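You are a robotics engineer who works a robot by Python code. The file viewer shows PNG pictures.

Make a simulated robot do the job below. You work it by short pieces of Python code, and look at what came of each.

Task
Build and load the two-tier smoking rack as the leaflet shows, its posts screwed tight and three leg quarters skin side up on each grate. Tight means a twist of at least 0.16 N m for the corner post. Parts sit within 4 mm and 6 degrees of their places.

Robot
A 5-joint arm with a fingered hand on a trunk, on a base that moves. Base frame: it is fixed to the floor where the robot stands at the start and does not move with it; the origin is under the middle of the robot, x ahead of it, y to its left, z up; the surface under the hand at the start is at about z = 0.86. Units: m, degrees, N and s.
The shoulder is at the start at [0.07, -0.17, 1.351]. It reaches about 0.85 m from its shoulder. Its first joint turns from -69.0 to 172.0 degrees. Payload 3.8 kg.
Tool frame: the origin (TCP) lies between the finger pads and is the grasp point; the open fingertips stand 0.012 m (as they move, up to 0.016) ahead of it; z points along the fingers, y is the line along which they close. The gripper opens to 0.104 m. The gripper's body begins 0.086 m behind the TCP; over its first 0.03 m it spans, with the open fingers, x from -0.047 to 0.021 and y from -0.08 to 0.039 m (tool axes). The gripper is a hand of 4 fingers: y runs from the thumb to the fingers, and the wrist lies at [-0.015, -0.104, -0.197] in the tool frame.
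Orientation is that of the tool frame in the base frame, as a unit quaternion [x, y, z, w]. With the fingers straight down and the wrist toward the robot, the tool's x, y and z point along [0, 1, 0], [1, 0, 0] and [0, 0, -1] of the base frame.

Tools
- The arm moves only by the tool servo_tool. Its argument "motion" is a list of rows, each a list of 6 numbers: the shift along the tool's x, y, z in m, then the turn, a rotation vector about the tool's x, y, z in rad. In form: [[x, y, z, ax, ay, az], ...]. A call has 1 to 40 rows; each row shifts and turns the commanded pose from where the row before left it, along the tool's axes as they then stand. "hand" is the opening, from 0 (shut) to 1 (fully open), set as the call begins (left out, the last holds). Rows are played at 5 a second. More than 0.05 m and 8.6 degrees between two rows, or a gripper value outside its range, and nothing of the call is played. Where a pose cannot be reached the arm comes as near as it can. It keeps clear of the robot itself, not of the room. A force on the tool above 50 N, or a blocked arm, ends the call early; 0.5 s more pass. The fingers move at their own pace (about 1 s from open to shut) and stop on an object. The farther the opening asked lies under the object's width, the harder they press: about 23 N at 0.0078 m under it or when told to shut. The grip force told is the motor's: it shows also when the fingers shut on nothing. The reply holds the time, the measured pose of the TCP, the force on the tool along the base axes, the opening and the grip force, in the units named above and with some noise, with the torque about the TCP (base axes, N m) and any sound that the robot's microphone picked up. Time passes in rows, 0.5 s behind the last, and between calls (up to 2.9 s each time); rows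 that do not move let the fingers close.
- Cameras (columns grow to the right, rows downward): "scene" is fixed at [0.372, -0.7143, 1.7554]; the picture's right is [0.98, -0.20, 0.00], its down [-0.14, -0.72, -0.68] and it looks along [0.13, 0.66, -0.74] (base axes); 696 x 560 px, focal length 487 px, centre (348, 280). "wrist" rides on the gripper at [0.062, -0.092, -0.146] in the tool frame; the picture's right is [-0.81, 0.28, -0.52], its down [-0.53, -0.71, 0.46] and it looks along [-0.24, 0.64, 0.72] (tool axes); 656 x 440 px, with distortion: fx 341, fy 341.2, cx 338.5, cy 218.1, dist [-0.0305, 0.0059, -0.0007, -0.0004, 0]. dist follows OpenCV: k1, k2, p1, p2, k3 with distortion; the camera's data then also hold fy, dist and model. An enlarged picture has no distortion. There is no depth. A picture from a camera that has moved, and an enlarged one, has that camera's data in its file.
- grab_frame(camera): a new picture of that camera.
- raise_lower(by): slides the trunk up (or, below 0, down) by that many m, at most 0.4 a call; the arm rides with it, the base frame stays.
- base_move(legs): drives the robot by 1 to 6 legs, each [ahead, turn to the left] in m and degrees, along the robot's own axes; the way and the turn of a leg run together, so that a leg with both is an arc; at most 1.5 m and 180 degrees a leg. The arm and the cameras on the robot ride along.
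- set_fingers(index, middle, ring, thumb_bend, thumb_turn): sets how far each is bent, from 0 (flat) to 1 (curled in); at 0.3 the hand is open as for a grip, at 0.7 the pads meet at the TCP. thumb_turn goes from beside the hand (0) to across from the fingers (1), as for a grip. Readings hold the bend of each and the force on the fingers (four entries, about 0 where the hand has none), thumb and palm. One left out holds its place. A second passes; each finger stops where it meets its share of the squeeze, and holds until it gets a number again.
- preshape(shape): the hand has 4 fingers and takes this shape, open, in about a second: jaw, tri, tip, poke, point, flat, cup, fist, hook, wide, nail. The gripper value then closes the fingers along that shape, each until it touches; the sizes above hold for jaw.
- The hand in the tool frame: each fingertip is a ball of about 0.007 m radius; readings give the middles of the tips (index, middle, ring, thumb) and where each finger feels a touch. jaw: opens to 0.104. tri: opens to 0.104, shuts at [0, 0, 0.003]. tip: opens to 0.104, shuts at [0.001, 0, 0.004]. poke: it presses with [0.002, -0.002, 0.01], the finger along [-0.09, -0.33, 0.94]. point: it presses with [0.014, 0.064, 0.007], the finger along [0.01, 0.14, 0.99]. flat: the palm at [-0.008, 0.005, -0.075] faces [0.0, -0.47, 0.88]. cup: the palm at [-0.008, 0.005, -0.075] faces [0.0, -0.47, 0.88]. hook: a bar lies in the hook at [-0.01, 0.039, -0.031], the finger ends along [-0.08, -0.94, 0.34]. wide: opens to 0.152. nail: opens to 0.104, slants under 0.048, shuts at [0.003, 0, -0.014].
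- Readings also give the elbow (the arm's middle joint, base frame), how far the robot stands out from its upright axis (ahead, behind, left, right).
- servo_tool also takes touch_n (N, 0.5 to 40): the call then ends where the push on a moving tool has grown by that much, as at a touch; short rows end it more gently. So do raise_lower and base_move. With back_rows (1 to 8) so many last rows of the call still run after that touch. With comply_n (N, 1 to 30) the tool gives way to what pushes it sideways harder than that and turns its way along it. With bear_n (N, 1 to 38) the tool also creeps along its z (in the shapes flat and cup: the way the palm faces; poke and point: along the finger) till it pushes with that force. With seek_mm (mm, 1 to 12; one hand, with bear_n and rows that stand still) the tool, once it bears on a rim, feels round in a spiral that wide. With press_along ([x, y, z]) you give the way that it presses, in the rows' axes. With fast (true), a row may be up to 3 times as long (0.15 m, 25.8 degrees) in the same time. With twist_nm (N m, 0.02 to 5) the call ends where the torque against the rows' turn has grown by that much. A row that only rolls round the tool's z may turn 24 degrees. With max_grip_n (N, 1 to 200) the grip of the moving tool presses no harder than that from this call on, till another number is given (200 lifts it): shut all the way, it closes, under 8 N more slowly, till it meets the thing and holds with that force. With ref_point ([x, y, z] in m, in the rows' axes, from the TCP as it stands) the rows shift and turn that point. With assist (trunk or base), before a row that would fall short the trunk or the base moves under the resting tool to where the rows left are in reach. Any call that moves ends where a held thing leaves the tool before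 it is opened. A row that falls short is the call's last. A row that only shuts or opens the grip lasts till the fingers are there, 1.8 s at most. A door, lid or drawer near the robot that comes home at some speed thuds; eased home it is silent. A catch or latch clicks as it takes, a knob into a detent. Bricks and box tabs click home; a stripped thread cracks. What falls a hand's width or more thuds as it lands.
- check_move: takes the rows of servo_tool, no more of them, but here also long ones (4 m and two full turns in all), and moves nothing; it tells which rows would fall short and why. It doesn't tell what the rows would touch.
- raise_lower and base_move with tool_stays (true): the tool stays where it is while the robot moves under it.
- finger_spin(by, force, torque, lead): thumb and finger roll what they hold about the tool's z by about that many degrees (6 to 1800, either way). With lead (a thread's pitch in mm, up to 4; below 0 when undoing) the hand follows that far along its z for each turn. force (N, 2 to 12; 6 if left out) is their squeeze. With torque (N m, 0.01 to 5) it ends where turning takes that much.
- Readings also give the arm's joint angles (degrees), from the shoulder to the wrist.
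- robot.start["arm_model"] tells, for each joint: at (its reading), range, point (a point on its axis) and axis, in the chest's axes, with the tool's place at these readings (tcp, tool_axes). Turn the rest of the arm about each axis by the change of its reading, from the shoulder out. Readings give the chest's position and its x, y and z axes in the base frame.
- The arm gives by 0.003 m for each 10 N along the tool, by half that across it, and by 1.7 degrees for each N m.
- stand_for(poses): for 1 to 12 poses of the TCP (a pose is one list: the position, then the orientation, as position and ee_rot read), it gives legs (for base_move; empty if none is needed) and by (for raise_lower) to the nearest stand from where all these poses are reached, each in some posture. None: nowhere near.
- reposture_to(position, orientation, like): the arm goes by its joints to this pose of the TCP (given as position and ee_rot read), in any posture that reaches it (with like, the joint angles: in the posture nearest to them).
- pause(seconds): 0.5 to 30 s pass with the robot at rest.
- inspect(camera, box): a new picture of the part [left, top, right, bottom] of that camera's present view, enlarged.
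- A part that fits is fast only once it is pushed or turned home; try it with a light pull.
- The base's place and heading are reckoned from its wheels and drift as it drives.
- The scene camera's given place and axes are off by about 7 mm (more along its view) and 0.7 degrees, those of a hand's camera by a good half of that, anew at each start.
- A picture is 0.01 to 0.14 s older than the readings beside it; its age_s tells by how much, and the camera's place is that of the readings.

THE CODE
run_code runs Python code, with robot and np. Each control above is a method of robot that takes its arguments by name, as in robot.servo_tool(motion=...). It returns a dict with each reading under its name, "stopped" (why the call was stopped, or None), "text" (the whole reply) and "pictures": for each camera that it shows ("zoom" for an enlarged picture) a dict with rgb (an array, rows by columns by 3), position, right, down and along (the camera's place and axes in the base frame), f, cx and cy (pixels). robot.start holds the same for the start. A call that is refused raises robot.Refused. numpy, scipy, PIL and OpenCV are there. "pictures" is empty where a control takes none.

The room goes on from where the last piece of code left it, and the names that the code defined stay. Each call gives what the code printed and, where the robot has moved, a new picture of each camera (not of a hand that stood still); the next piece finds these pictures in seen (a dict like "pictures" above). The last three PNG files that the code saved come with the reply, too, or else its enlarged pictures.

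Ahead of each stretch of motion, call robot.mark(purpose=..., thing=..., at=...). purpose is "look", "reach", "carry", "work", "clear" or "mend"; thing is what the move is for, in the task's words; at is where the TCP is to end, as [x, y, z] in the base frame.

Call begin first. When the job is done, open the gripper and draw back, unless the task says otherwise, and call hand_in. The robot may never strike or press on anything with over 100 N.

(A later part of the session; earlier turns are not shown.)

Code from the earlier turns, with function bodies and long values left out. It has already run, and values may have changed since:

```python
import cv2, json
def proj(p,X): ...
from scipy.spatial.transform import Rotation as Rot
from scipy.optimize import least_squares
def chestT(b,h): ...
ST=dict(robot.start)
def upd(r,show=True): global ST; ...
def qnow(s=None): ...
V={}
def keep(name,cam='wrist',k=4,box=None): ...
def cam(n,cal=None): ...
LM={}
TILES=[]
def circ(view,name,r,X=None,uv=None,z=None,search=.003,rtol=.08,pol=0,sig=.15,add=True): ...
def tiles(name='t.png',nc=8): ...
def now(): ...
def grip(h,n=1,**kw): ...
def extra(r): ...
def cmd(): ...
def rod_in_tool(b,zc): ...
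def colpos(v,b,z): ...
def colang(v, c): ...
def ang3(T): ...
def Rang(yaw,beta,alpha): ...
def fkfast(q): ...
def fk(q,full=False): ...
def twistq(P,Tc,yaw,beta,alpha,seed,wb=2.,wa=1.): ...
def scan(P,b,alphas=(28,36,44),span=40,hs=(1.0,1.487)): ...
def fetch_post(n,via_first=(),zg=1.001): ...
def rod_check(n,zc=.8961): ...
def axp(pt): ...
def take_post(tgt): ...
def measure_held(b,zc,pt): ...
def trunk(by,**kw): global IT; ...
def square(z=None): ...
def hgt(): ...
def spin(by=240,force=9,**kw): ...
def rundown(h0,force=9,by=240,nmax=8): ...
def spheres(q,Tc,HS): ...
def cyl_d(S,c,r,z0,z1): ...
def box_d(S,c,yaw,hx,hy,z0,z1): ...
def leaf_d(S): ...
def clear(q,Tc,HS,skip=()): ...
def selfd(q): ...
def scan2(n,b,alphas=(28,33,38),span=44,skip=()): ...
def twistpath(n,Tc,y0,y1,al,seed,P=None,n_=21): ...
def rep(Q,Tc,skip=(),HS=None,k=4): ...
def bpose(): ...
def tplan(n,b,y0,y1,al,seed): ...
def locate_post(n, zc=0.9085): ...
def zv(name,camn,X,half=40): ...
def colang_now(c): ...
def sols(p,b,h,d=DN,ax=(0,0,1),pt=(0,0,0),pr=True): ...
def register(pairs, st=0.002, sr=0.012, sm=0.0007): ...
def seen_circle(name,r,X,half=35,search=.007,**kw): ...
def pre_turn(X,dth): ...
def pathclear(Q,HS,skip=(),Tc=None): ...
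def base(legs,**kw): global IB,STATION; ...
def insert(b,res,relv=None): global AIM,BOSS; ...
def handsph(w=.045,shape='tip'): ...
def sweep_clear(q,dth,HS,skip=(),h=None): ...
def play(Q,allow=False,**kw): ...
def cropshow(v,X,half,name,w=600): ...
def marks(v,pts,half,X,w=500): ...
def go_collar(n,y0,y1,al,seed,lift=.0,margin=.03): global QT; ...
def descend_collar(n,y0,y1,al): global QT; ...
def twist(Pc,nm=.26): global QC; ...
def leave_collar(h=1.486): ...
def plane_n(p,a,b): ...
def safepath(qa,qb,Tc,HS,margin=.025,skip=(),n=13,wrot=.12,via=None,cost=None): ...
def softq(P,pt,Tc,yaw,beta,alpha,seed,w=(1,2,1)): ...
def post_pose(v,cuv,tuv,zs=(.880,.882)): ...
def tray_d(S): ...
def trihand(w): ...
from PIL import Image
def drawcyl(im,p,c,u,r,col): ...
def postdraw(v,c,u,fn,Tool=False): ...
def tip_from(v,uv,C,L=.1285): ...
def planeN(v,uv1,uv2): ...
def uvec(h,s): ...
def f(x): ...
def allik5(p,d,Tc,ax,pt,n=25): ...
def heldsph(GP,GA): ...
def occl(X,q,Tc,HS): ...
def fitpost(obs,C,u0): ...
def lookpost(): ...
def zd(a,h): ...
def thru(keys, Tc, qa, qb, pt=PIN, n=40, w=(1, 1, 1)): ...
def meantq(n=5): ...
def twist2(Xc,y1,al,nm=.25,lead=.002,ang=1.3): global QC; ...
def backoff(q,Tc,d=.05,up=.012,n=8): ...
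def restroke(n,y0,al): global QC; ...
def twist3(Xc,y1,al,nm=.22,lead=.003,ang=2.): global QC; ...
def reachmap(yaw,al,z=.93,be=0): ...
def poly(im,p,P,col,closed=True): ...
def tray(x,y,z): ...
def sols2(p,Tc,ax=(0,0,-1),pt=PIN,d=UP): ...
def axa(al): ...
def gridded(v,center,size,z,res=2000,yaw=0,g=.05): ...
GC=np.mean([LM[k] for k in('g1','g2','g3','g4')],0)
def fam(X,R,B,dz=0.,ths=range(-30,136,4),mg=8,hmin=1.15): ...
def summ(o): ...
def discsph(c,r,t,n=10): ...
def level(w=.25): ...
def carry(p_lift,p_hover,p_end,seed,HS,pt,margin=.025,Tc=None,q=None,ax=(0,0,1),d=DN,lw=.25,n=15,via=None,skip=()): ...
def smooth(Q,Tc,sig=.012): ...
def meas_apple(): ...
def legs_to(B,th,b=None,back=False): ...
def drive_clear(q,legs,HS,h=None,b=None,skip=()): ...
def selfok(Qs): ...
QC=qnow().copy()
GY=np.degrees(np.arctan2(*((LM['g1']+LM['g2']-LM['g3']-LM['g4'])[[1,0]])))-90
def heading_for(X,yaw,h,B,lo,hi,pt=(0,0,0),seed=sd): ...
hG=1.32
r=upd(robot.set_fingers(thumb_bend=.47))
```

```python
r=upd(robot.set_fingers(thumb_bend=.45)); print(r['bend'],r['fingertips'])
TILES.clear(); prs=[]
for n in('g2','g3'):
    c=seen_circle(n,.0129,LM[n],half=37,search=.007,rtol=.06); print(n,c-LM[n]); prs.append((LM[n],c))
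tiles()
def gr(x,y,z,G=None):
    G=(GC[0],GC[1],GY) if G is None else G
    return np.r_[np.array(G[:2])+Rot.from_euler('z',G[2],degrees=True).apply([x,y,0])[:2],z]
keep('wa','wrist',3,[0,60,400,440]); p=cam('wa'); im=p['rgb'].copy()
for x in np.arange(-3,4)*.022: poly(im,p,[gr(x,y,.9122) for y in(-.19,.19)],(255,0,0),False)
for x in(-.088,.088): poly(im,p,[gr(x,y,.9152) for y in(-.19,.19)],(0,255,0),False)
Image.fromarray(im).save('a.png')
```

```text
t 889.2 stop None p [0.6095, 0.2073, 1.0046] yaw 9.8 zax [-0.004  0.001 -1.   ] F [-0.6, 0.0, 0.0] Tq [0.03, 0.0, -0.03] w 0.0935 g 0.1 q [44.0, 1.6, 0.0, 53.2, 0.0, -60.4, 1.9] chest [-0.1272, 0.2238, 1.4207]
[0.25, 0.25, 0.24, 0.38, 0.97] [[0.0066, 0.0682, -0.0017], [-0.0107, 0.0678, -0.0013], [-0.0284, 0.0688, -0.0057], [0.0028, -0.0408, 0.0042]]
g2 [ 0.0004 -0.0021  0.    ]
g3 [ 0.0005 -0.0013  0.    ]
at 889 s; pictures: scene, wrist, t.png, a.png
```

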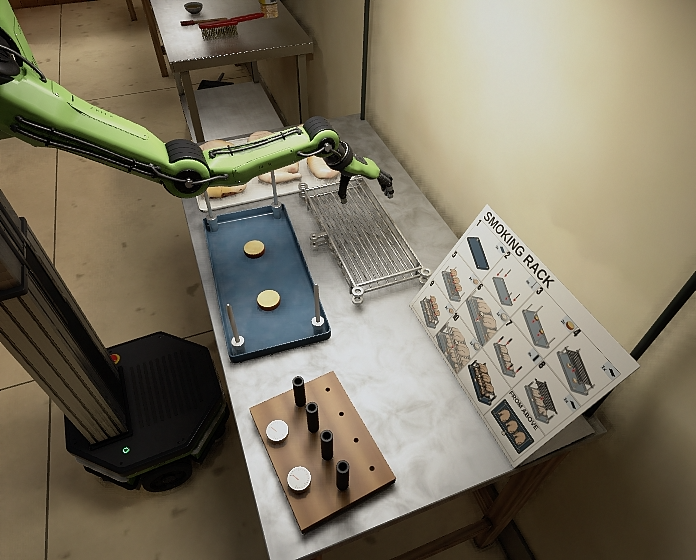

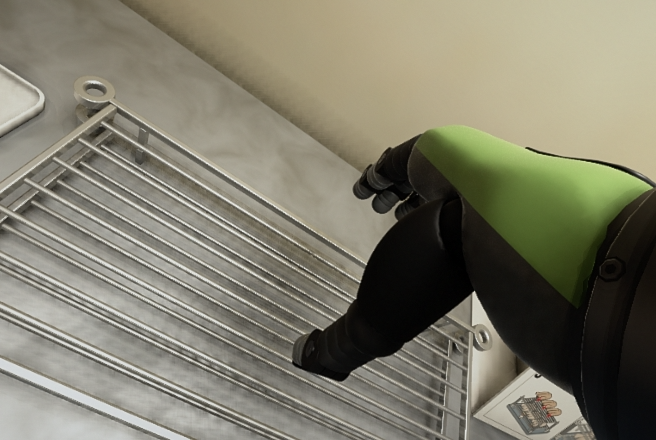

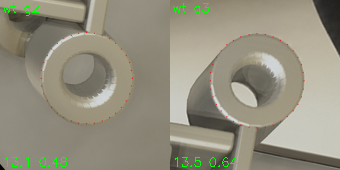

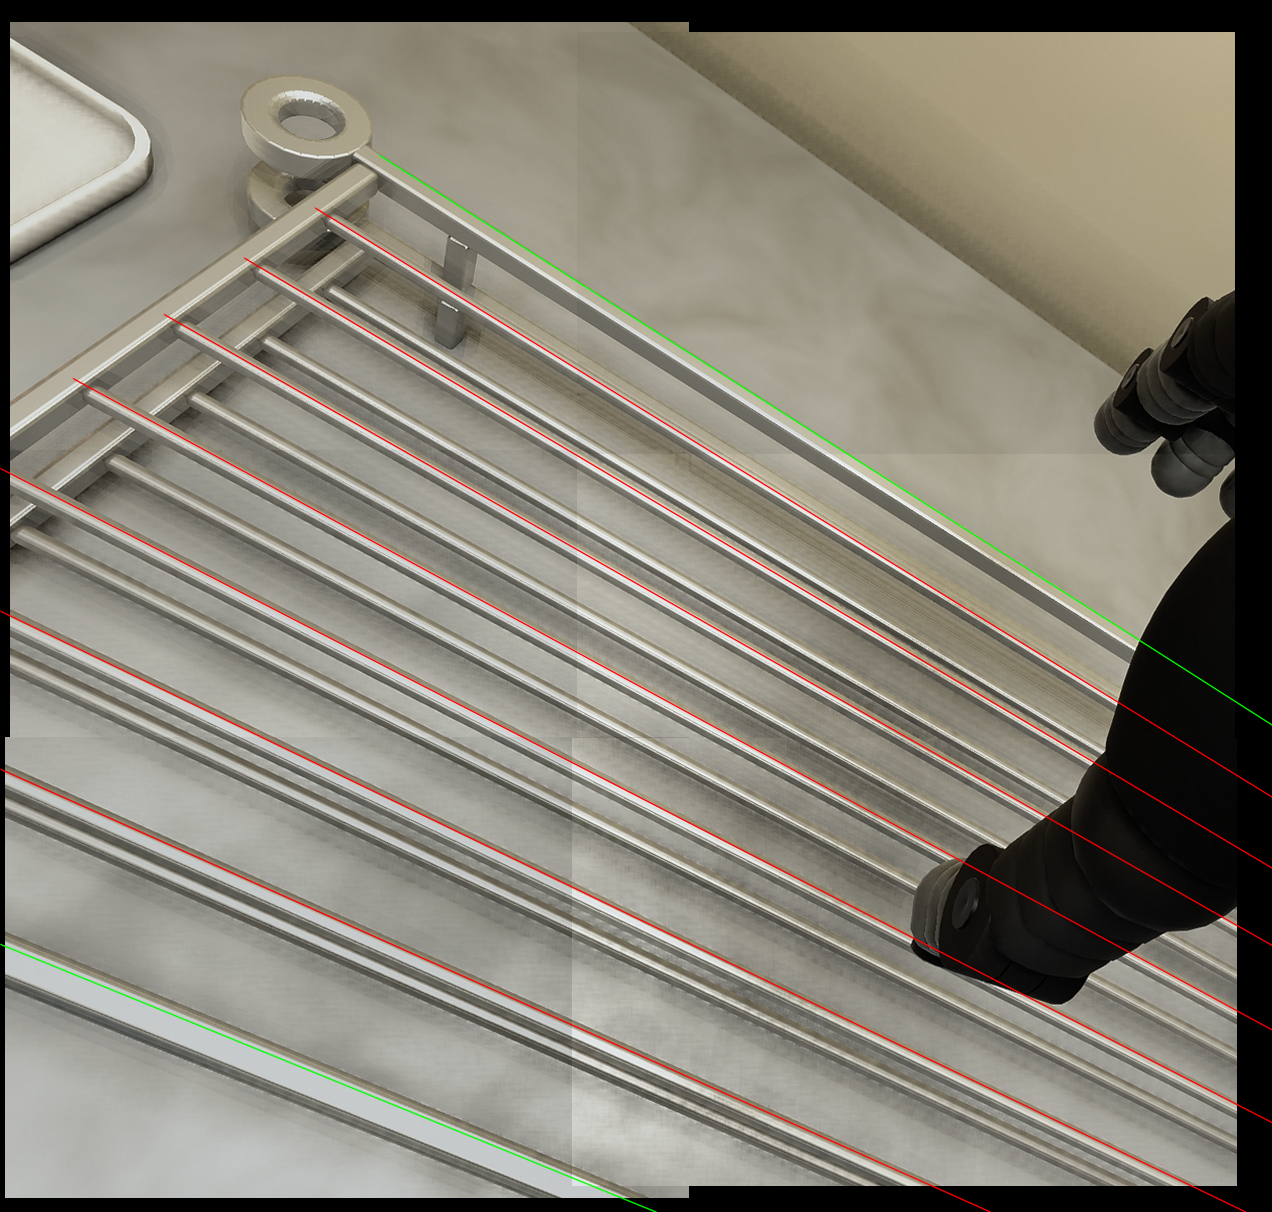

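```python
register(prs)
def q6(P,yaw,Tc,seed,pt=(0,0,0),be=0,al=0,w=(6,1,1)): return softq(np.array(P),np.array(pt,float),Tc,yaw,be,al,np.array(seed,float),w=w)
XG=gr(-.0143,.004,.9027); b=bpose(); qG=q6(XG,GY,chestT(b,hG),QC); print(qG,ang3(chestT(b,hG)@fk(qG)),ang3(now()))
robot.mark(purpose='reach',thing='grate',at=XG.tolist())
play(np.linspace(QC,qG,5),step=.01,free=False)
trunk(XG[2]+.028-now()[2,3])
def tips_gr(G=None,T=None):
    G=(GC[0],GC[1],GY) if G is None else G; T=now() if T is None else T
    P=np.array(ST['fingertips'])@T[:3,:3].T+T[:3,3]; P[:,:2]-=G[:2]; return Rot.from_euler('z',-G[2],degrees=True).apply(P)
print(tips_gr())
keep('wa','wrist',4,[220,130,450,420]); p=cam('wa'); im=p['rgb'].copy()
for x in np.arange(-3,4)*.022: poly(im,p,[gr(x,y,.9112) for y in(-.1,.1)],(255,0,0),False)
Image.fromarray(im).save('a.png')
zv('s11','scene',XG); p=cam('s11'); im=p['rgb'].copy()
for x in(-.066,-.044,.044,.066): poly(im,p,[gr(x,y,.9112) for y in(-.1,.1)],(255,0,0),False)
for t in ST['fingertips']: cv2.drawMarker(im,tuple(int(v) for v in proj(p,(now()@np.r_[t,1])[:3])[0]),(0,255,0),0,8)
Image.fromarray(im).resize((1392,1120),Image.BICUBIC).save('b.png')
```

```text
registered [-0.41  1.1   0.04] res [array([-0.2, -0.5]), array([0.2, 0.3])] base [-0.1351  0.2255 12.7163]
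[ 40.129    1.6943  59.8614 -63.0393   2.4543] (np.float64(9.66444224715973), np.float64(-0.0069541299513186565), np.float64(0.1806331784514643)) (np.float64(10.084922482943522), np.float64(-0.1677850208736641), np.float64(-0.0056045355382380296))
t 890.1 stop None p [0.5942, 0.2046, 1.0005] yaw 9.2 zax [ 0.002  0.009 -1.   ] F [0.8, 0.2, 0.0] Tq [-0.02, 0.0, 0.01] w 0.0932 g 0.1 q [40.1, 1.6, 0.0, 59.4, 0.0, -62.5, 2.7] chest [-0.1274, 0.2237, 1.4208]
   rows 3 now [0.5868 0.2112 1.0006] err [-1.3 -0.2 -2.4  0.8 -3.9 -2.3] []
t 891.5 stop None p [0.5941, 0.2042, 0.9301] yaw 9.2 zax [ 0.001  0.007 -1.   ] F [0.1, 0.1, 0.0] Tq [0.02, 0.03, 0.03] w 0.0932 g 0.1 q [40.1, 1.6, 0.0, 59.3, 0.0, -62.4, 2.7] chest [-0.1277, 0.223, 1.3512]
   trunk []
[[ 0.054   0.0117  0.9327]
 [ 0.0536 -0.0056  0.9322]
 [ 0.0546 -0.0233  0.9365]
 [-0.0538  0.0085  0.9264]]
at 892 s; pictures: scene, wrist, a.png, b.png
```

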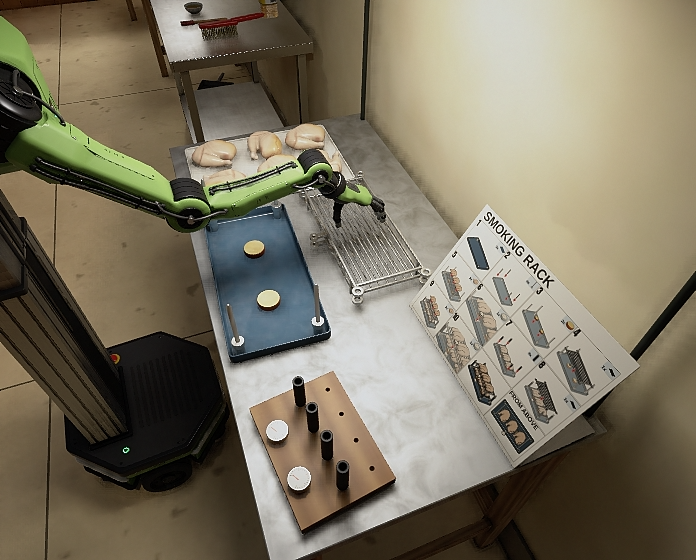

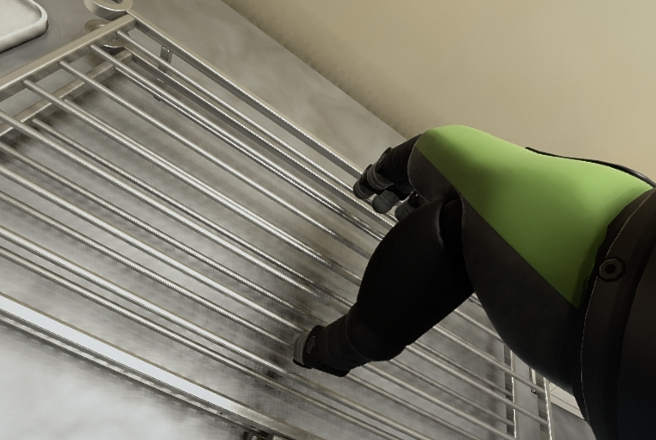

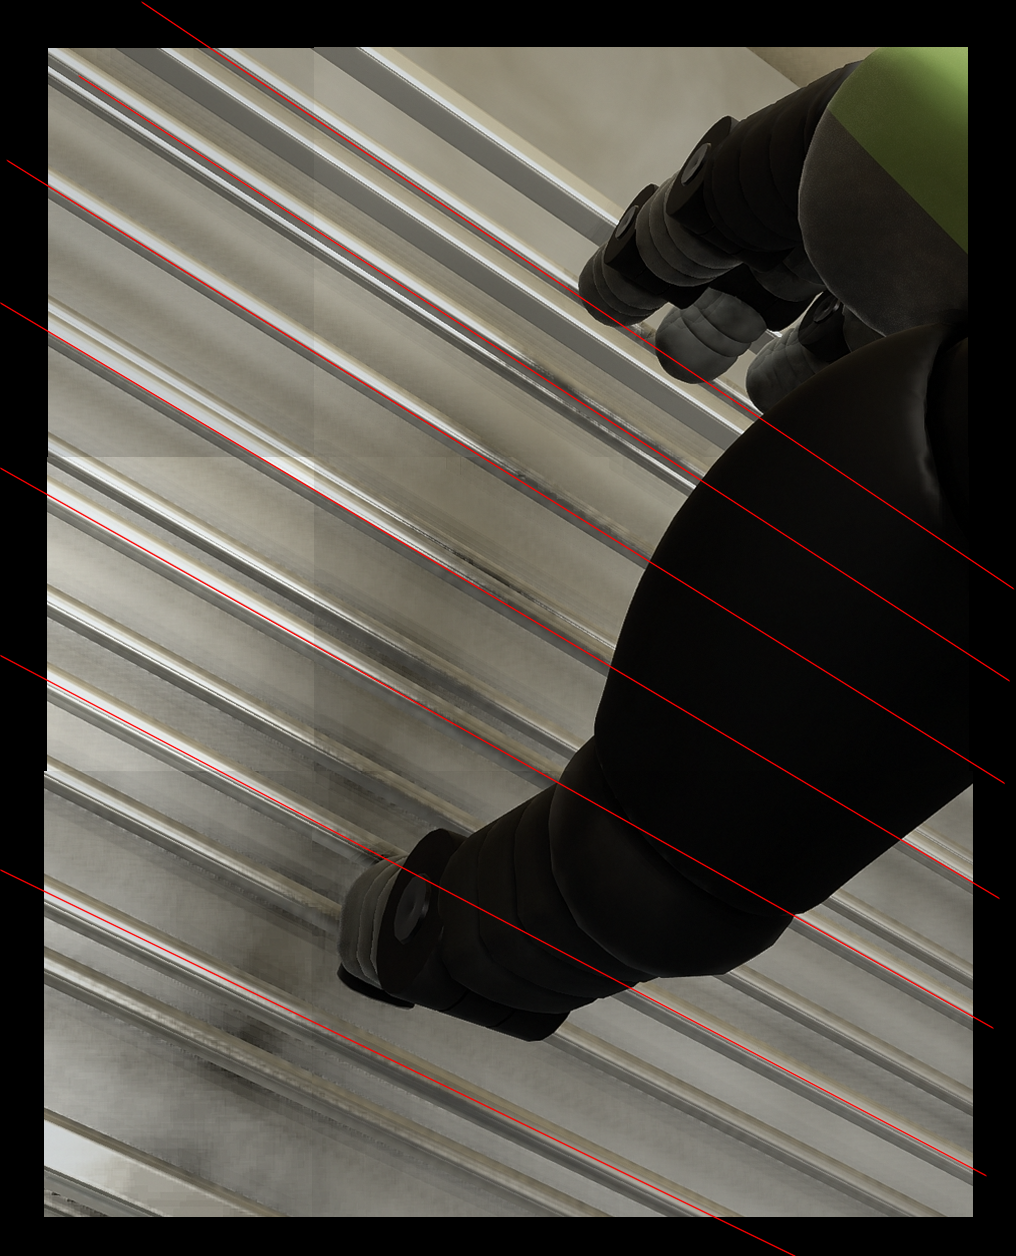

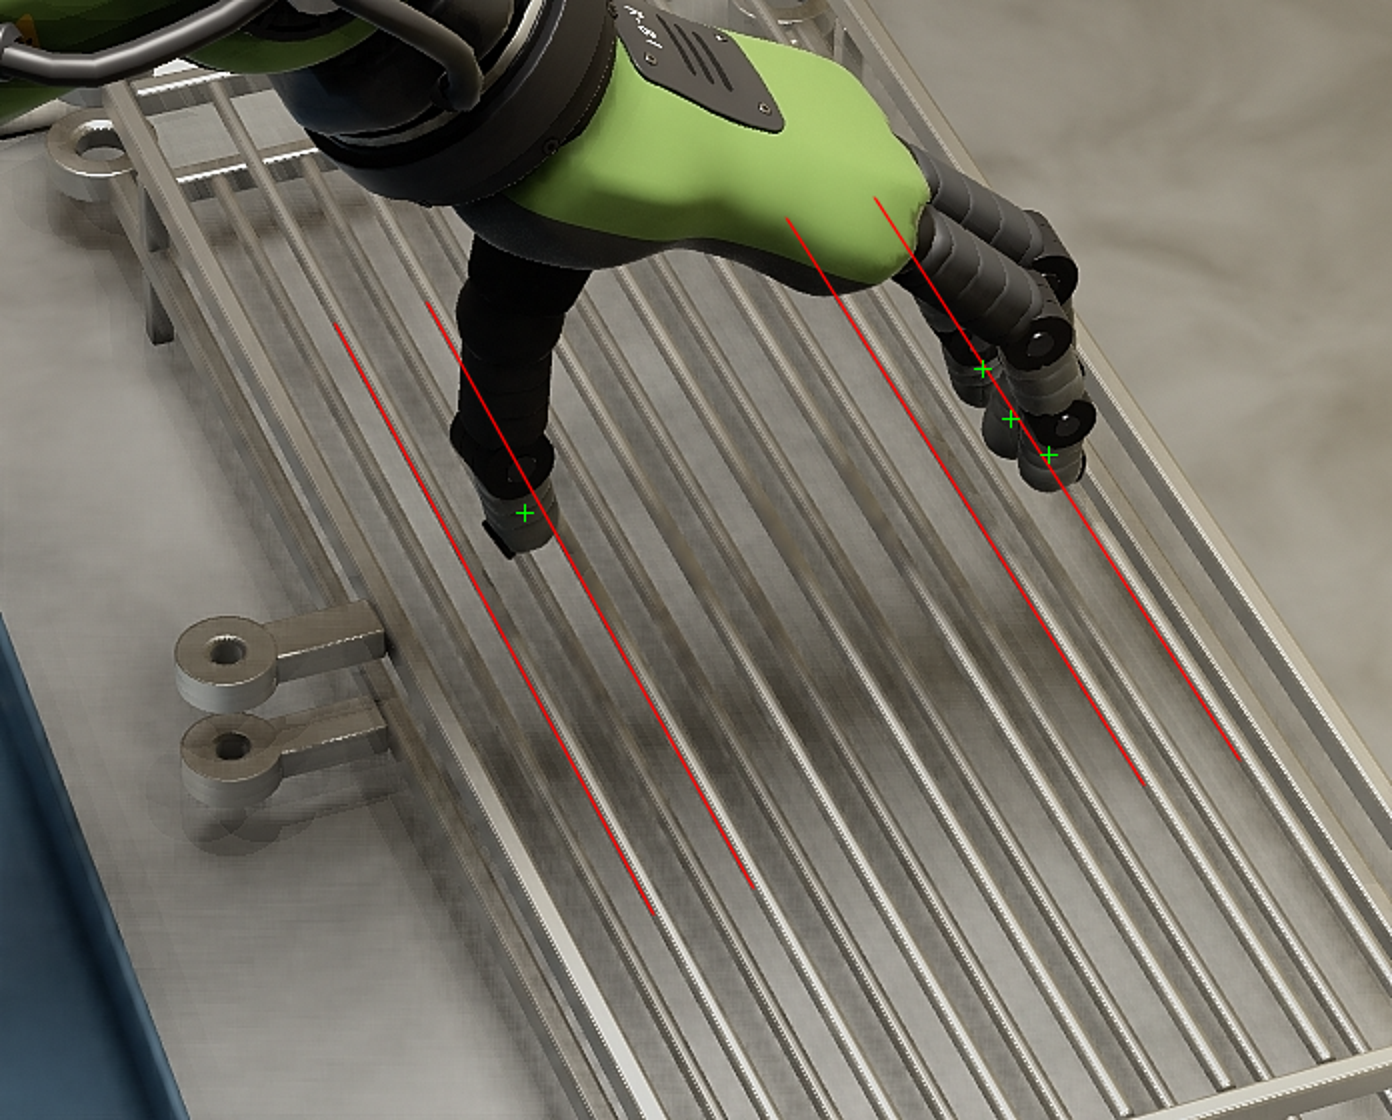

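```python
trunk(XG[2]-now()[2,3],touch_n=6); print(tips_gr(),ST['finger forces'])
zv('s11','scene',XG); Image.fromarray(V['s11']['rgb']).resize((1392,1120),Image.BICUBIC).save('b.png')
```

```text
t 894.0 stop the force on the tool changed by as much as was asked; the commanded pose is now the measured one p [0.5978, 0.2055, 0.9058] yaw 9.2 zax [ 0.004  0.007 -1.   ] F [4.1, 1.2, 1.7] Tq [-0.03, -0.1, -0.01] w 0.097 g 7.2 q [40.5, 1.7, 0.0, 59.4, 0.0, -62.6, 2.7] chest [-0.1276, 0.2238, 1.3229]
   trunk ['touch: [-, [-0.0106, 0.0748, -0.0094], [-0.0247, 0.0751, -0.0072], [0.004, -0.0541, -0.0105]]', 'stopped: the force on the tool changed by as much as was asked; the commanded pose is now the measured one']
[[ 0.0566  0.0105  0.9095]
 [ 0.0518 -0.0073  0.9083]
 [ 0.0565 -0.0233  0.9116]
 [-0.0562  0.0084  0.9035]] [0.0, 5.0, 0.9, 0.0, 8.8, 0.0]
at 894 s; pictures: scene, wrist, b.png
```

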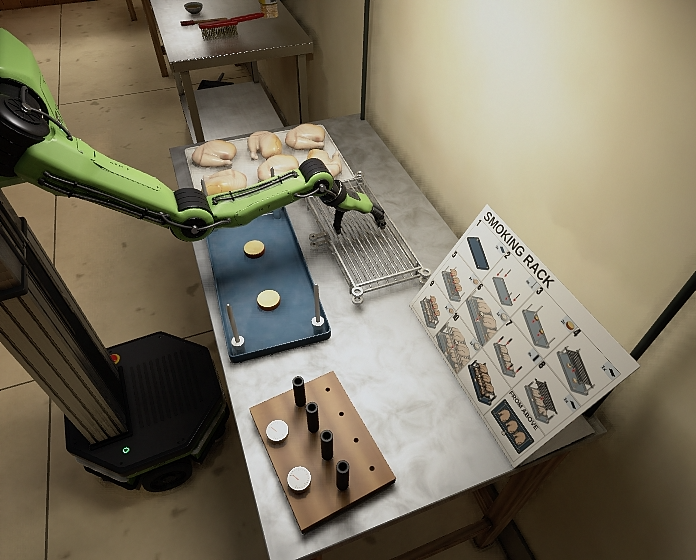

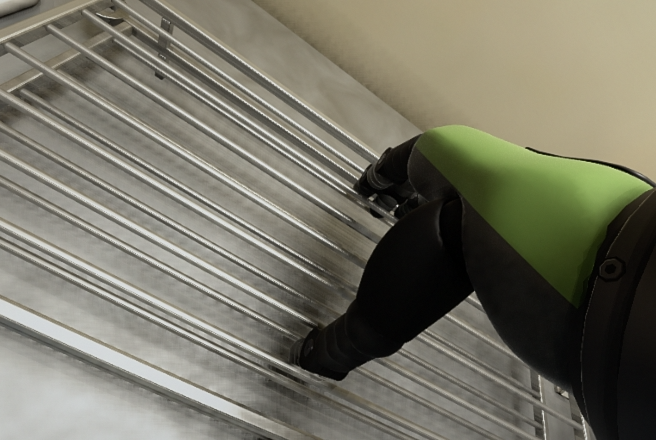

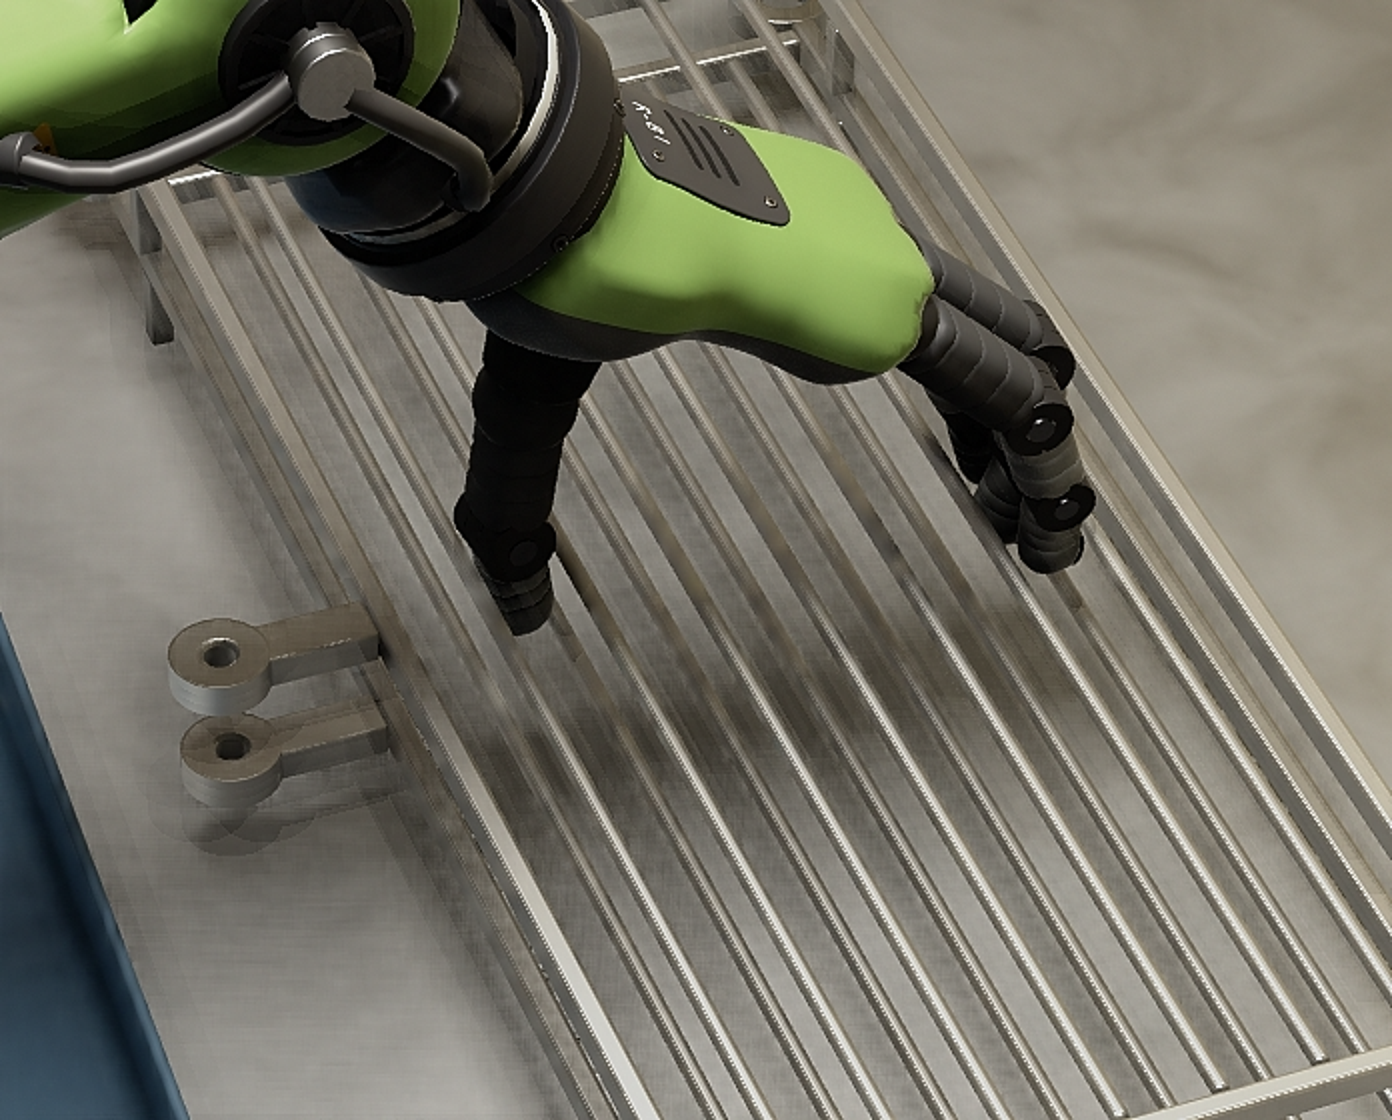

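```python
QC=qnow().copy()
r=upd(robot.set_fingers(index=.42,middle=.42,ring=.42,thumb_bend=.62)); print(r['bend'],r['fingertips'],r['finger forces'],extra(r))
r=upd(robot.pause(seconds=1)); print(r['bend'],r['fingertips'],r['finger forces'],extra(r)); print(tips_gr())
zv('s11','scene',XG); Image.fromarray(V['s11']['rgb']).resize((1392,1120),Image.BICUBIC).save('b.png')
```

```text
t 895.3 stop None p [0.5951, 0.2056, 0.9008] yaw 9.3 zax [-0.008  0.006 -1.   ] F [1.3, -0.8, -1.8] Tq [0.01, 0.13, 0.07] w 0.0858 g 13.7 q [40.5, 1.6, 0.0, 58.7, 0.0, -62.6, 2.6] chest [-0.1269, 0.2252, 1.3229]
[0.35, 0.34, 0.34, 0.48, 0.96] [[0.0072, 0.0532, 0.0027], [-0.011, 0.0552, 0.0041], [-0.0275, 0.0537, 0.0003], [0.0048, -0.047, 0.0028]] [8.6, 2.0, 3.4, 0.0, 13.8, 0.1] ['mean force: [1.13, 0.31, -0.72]', 'touch: [[0.0064, 0.0504, -0.0005], [-0.0113, 0.0498, 0.0011], [-0.0284, 0.0487, 0.0], [0.0055, -0.0421, 0.0015]]']
t 896.3 stop None p [0.5956, 0.2055, 0.9015] yaw 9.2 zax [-0.007  0.004 -1.   ] F [-0.5, -1.0, -2.8] Tq [-0.01, 0.08, 0.03] w 0.0859 g 13.4 q [40.5, 1.6, 0.0, 58.8, 0.0, -62.5, 2.6] chest [-0.127, 0.2252, 1.3229]
[0.35, 0.35, 0.35, 0.45, 0.96] [[0.0064, 0.053, 0.0028], [-0.0116, 0.0533, 0.0051], [-0.0282, 0.053, -0.0001], [0.0046, -0.0473, 0.0025]] [6.6, 4.7, 2.5, 0.1, 13.5, 0.0] ['mean force: [0.09, -0.55, -2.58]', 'touch: [[0.0065, 0.0488, 0.0005], [-0.0105, 0.0492, 0.0017], [-0.0283, 0.0481, 0.0007], [0.0049, -0.0431, 0.0033]]']
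[[ 0.0398  0.0118  0.9003]
 [ 0.0401 -0.0062  0.8979]
 [ 0.0398 -0.0228  0.903 ]
 [-0.0605  0.0101  0.9009]]
at 896 s; pictures: scene, wrist, b.png
```

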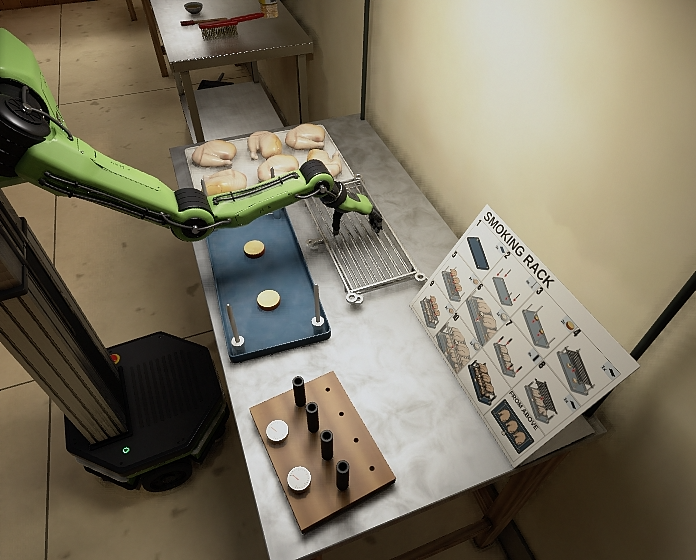

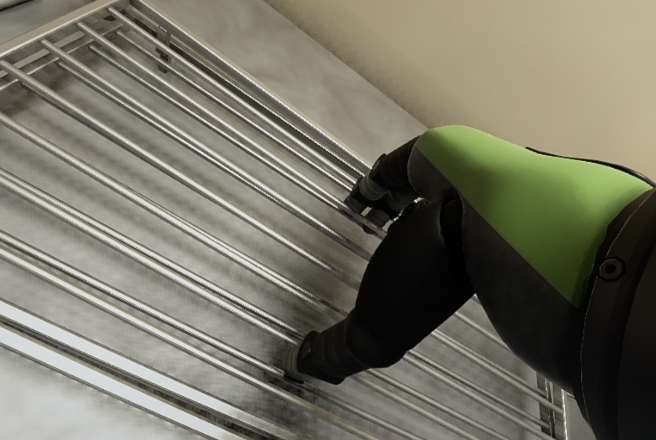

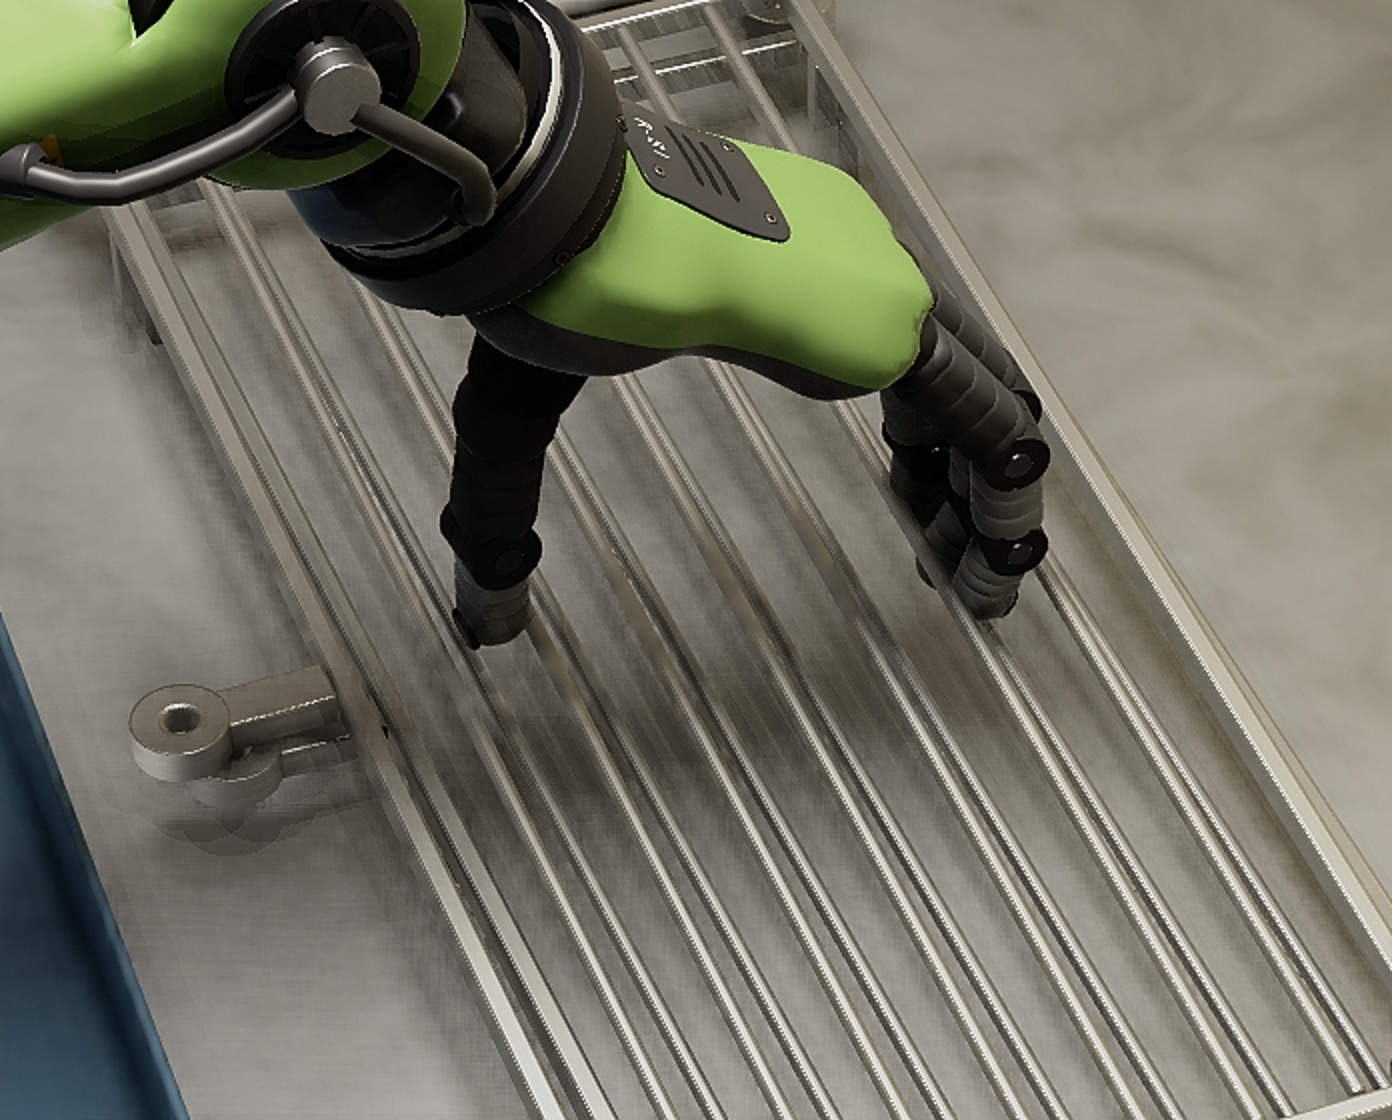

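```python
robot.mark(purpose='carry',thing='grate',at=(now()[:3,3]+[0,0,.02]).tolist())
def touches(): return [l for l in ST['text'].split('\n') if l.startswith(('touch','mean'))]
trunk(.02,touch_n=15); r=upd(robot.pause(seconds=1)); print(r['fingertips'],r['finger forces'],extra(r))
zv('s11','scene',XG); Image.fromarray(V['s11']['rgb']).resize((1392,1120),Image.BICUBIC).save('b.png')
p=keep('sa','scene',4,[290,165,440,315]); Image.fromarray(p['rgb']).save('a.png')
```

```text
t 897.5 stop the held thing left the tool; the commanded pose is now the measured one p [0.5973, 0.2065, 0.9132] yaw 9.2 zax [-0.     0.006 -1.   ] F [0.1, 0.6, 0.8] Tq [0.01, 0.0, 0.01] w 0.0596 g 0.0 q [40.8, 1.6, 0.0, 59.2, 0.0, -63.0, 2.6] chest [-0.1276, 0.2237, 1.3285]
   trunk ['stopped: the held thing left the tool; the commanded pose is now the measured one']
t 898.5 stop None p [0.5969, 0.2066, 0.9127] yaw 9.2 zax [-0.     0.006 -1.   ] F [1.1, 0.4, -0.3] Tq [0.01, 0.01, -0.02] w 0.0596 g 0.1 q [40.8, 1.6, 0.0, 59.1, 0.0, -62.9, 2.6] chest [-0.1277, 0.2237, 1.3287]
[[0.0066, 0.0427, 0.0036], [-0.0108, 0.0464, 0.0051], [-0.0277, 0.0492, 0.0005], [0.0044, -0.0302, 0.0031]] [0.0, 0.0, 0.0, 0.0, 0.0, 0.1] ['mean force: [0.05, 0.02, 0.07]']
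at 899 s; pictures: scene, wrist, b.png, a.png
```

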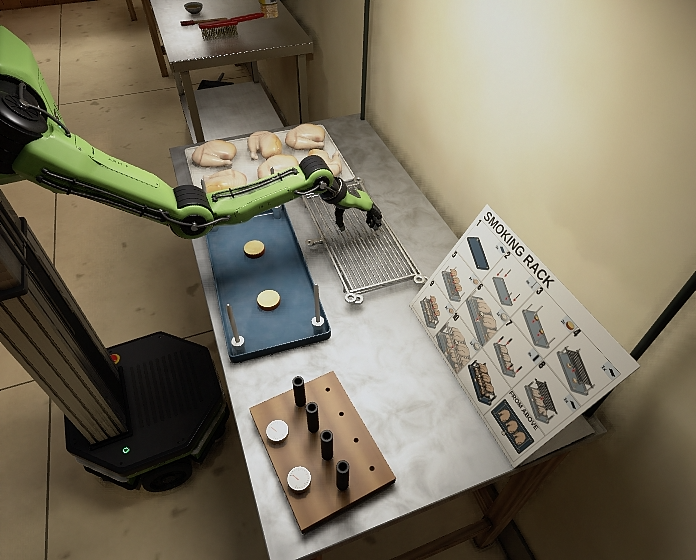

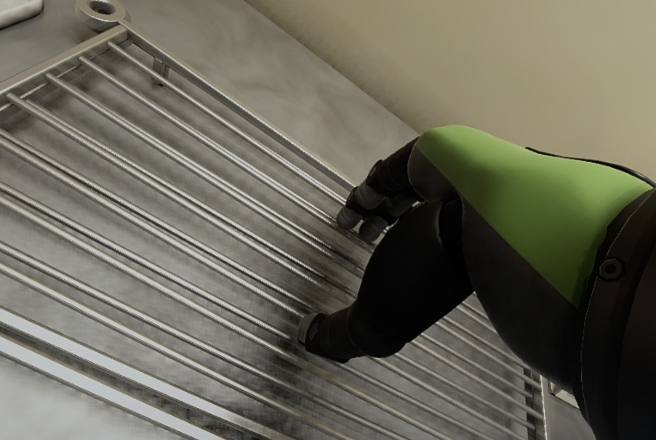

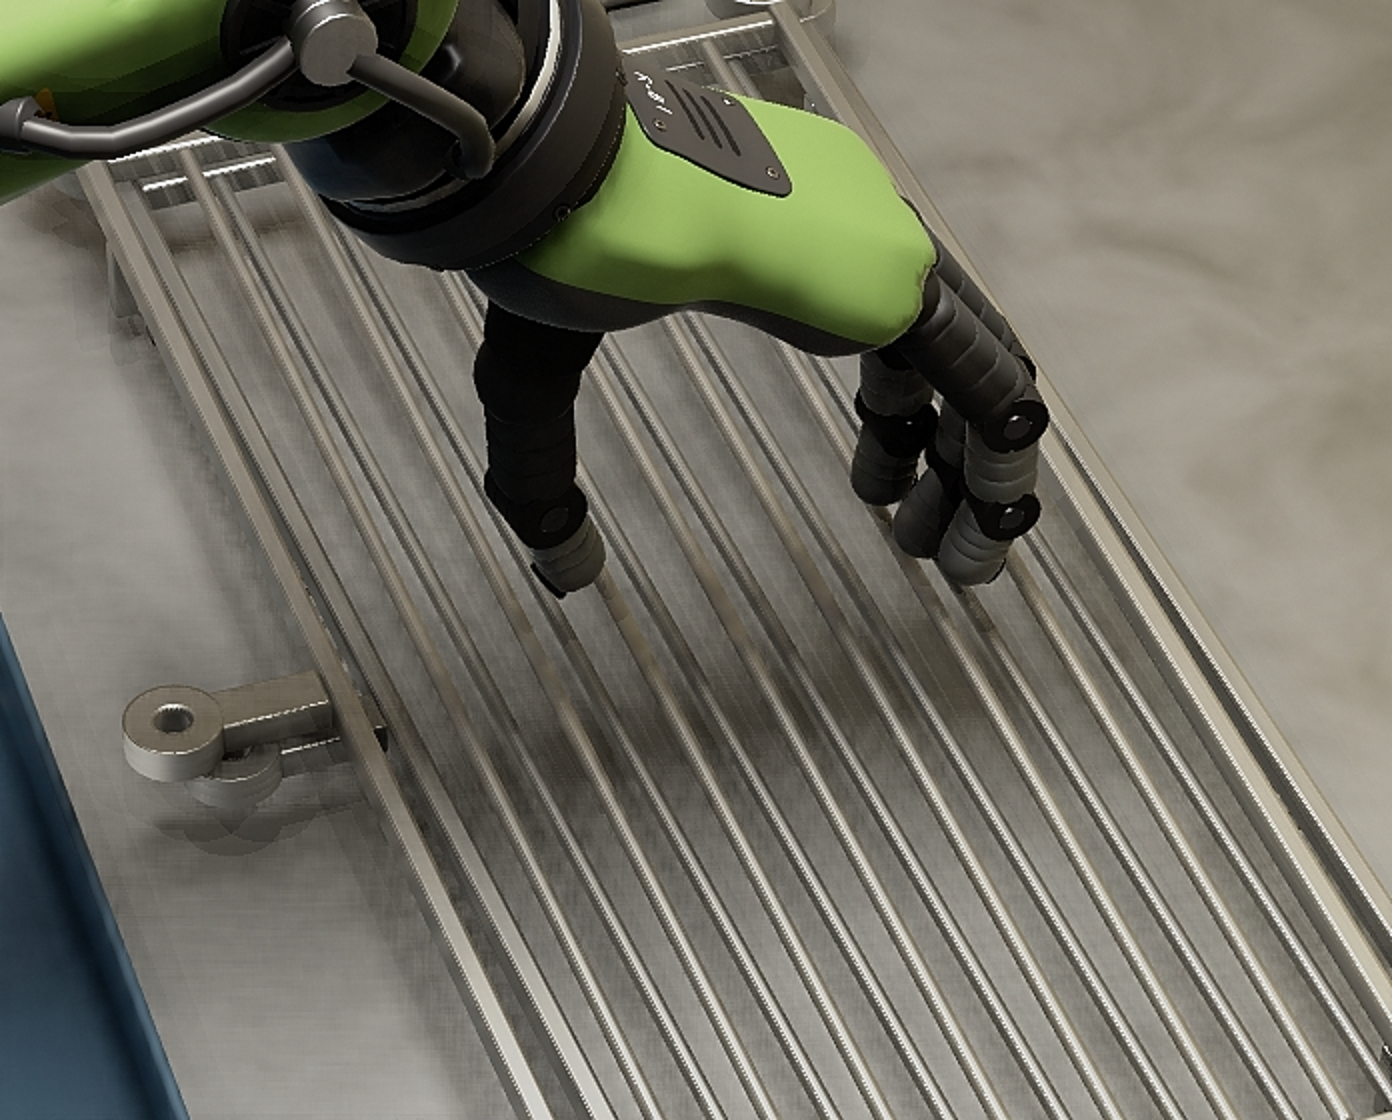

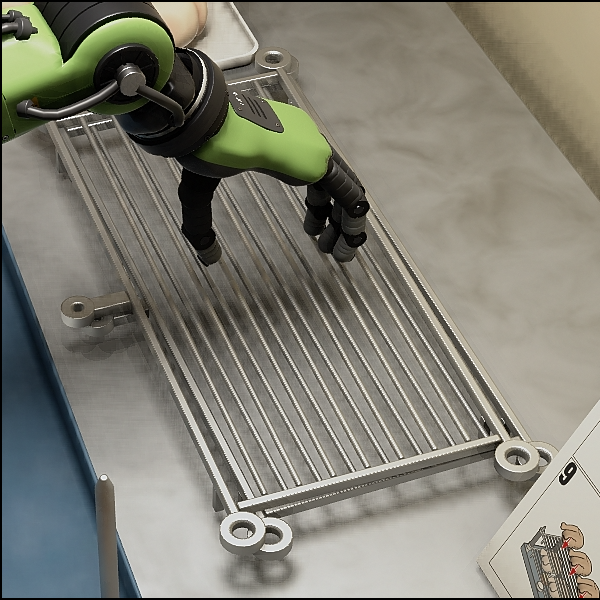

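```python
QC=qnow().copy()
zv('sg1','scene',LM['g4']+[.03,0,-.03]); zv('sg2','scene',LM['g3']+[-.02,0,-.03]); zv('sg3','scene',LM['g2']+[-.02,0,-.03])
Image.fromarray(np.vstack([np.hstack([V['sg1']['rgb'],V['sg2']['rgb']]),np.hstack([V['sg3']['rgb'],V['s11']['rgb']])])).save('a.png')
keep('wa','wrist',3); Image.fromarray(np.clip((V['wa']['rgb']/255.)**.8*255,0,255).astype(np.uint8)).save('b.png')
```

```text
at 899 s; pictures: a.png
```

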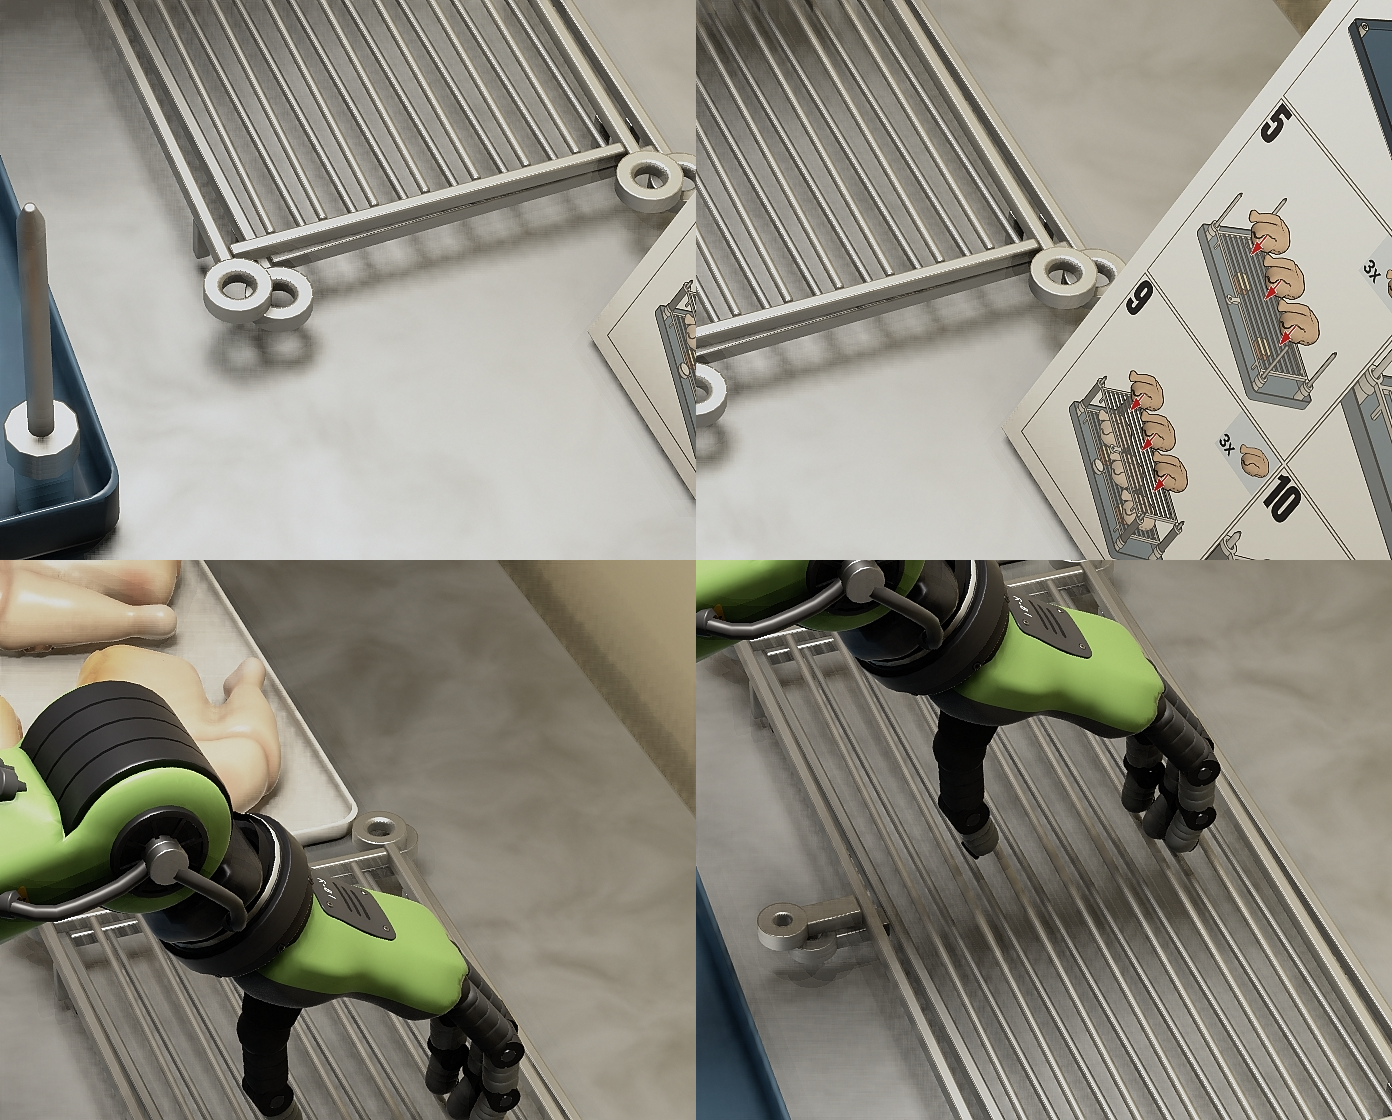

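```python
TILES.clear(); ZU=.8962
obs={}
for v,n,uv in(('sg1','g4',(238,285)),('sg2','g3',(366,271)),('sg3','g2',(380,268)),('s11','gt',(86,359))):
    obs[n]=circ(v,n,.0129 if n!='gt' else .011,uv=uv,z=ZU,add=False,search=.003,rtol=.08); print(n,obs[n],obs[n]-LM[n])
cw=seen_circle('g2',.0129,obs['g2'],half=37,search=.005); print('wrist g2',cw)
lo=circ('sg1','g4',.0129,uv=(280,291),z=.8862,add=False,search=.002); print('lower',lo,lo-LM['g4'])
tiles()
GM={'g1':(-.0878,.21),'g2':(.0878,.21),'g3':(.0878,-.21),'g4':(-.0878,-.21),'gt':(-.1246,0)}
def fitG(obs,G0):
    s=least_squares(lambda G:np.concatenate([gr(*GM[n],0,G)[:2]-obs[n][:2] for n in obs]),G0,x_scale=[.001,.001,.3]); print('fit',s.x,(s.fun*1e3).round(1)); return s.x
G1=fitG(obs,[GC[0],GC[1],GY]); print(Rot.from_euler('z',-GY,degrees=True).apply(np.r_[G1[:2]-GC[:2],0]))
p=cam('wa'); im=np.clip((p['rgb']/255.)**.8*255,0,255).astype(np.uint8)
for x in np.arange(-3,4)*.022: poly(im,p,[gr(x,y,ZU-.005,G1) for y in(-.19,.19)],(255,0,0),False); poly(im,p,[gr(x,y,.8812) for y in(-.19,.19)],(0,255,0),False)
Image.fromarray(im[:,:1400]).save('a.png')
```

```text
g4 [ 0.5339 -0.0128  0.8962] [-0.0164  0.0006 -0.02  ]
g3 [0.7077 0.0129 0.8962] [-0.0157 -0.0032 -0.02  ]
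g2 [0.6462 0.4276 0.8962] [-0.0067 -0.0024 -0.02  ]
gt [0.4668 0.1898 0.8962] [-0.0119  0.0022 -0.02  ]
wrist g2 [0.646  0.4269 0.8962]
lower [ 0.5504 -0.0117  0.8862] [ 0.0001  0.0017 -0.03  ]
fit [0.5901 0.2077 8.3876] [ 0.  -0.1 -0.2 -0.2  0.1  0.6  0.1 -0.3]
[-0.0115  0.0013  0.    ]
at 899 s; pictures: t.png, a.png
```

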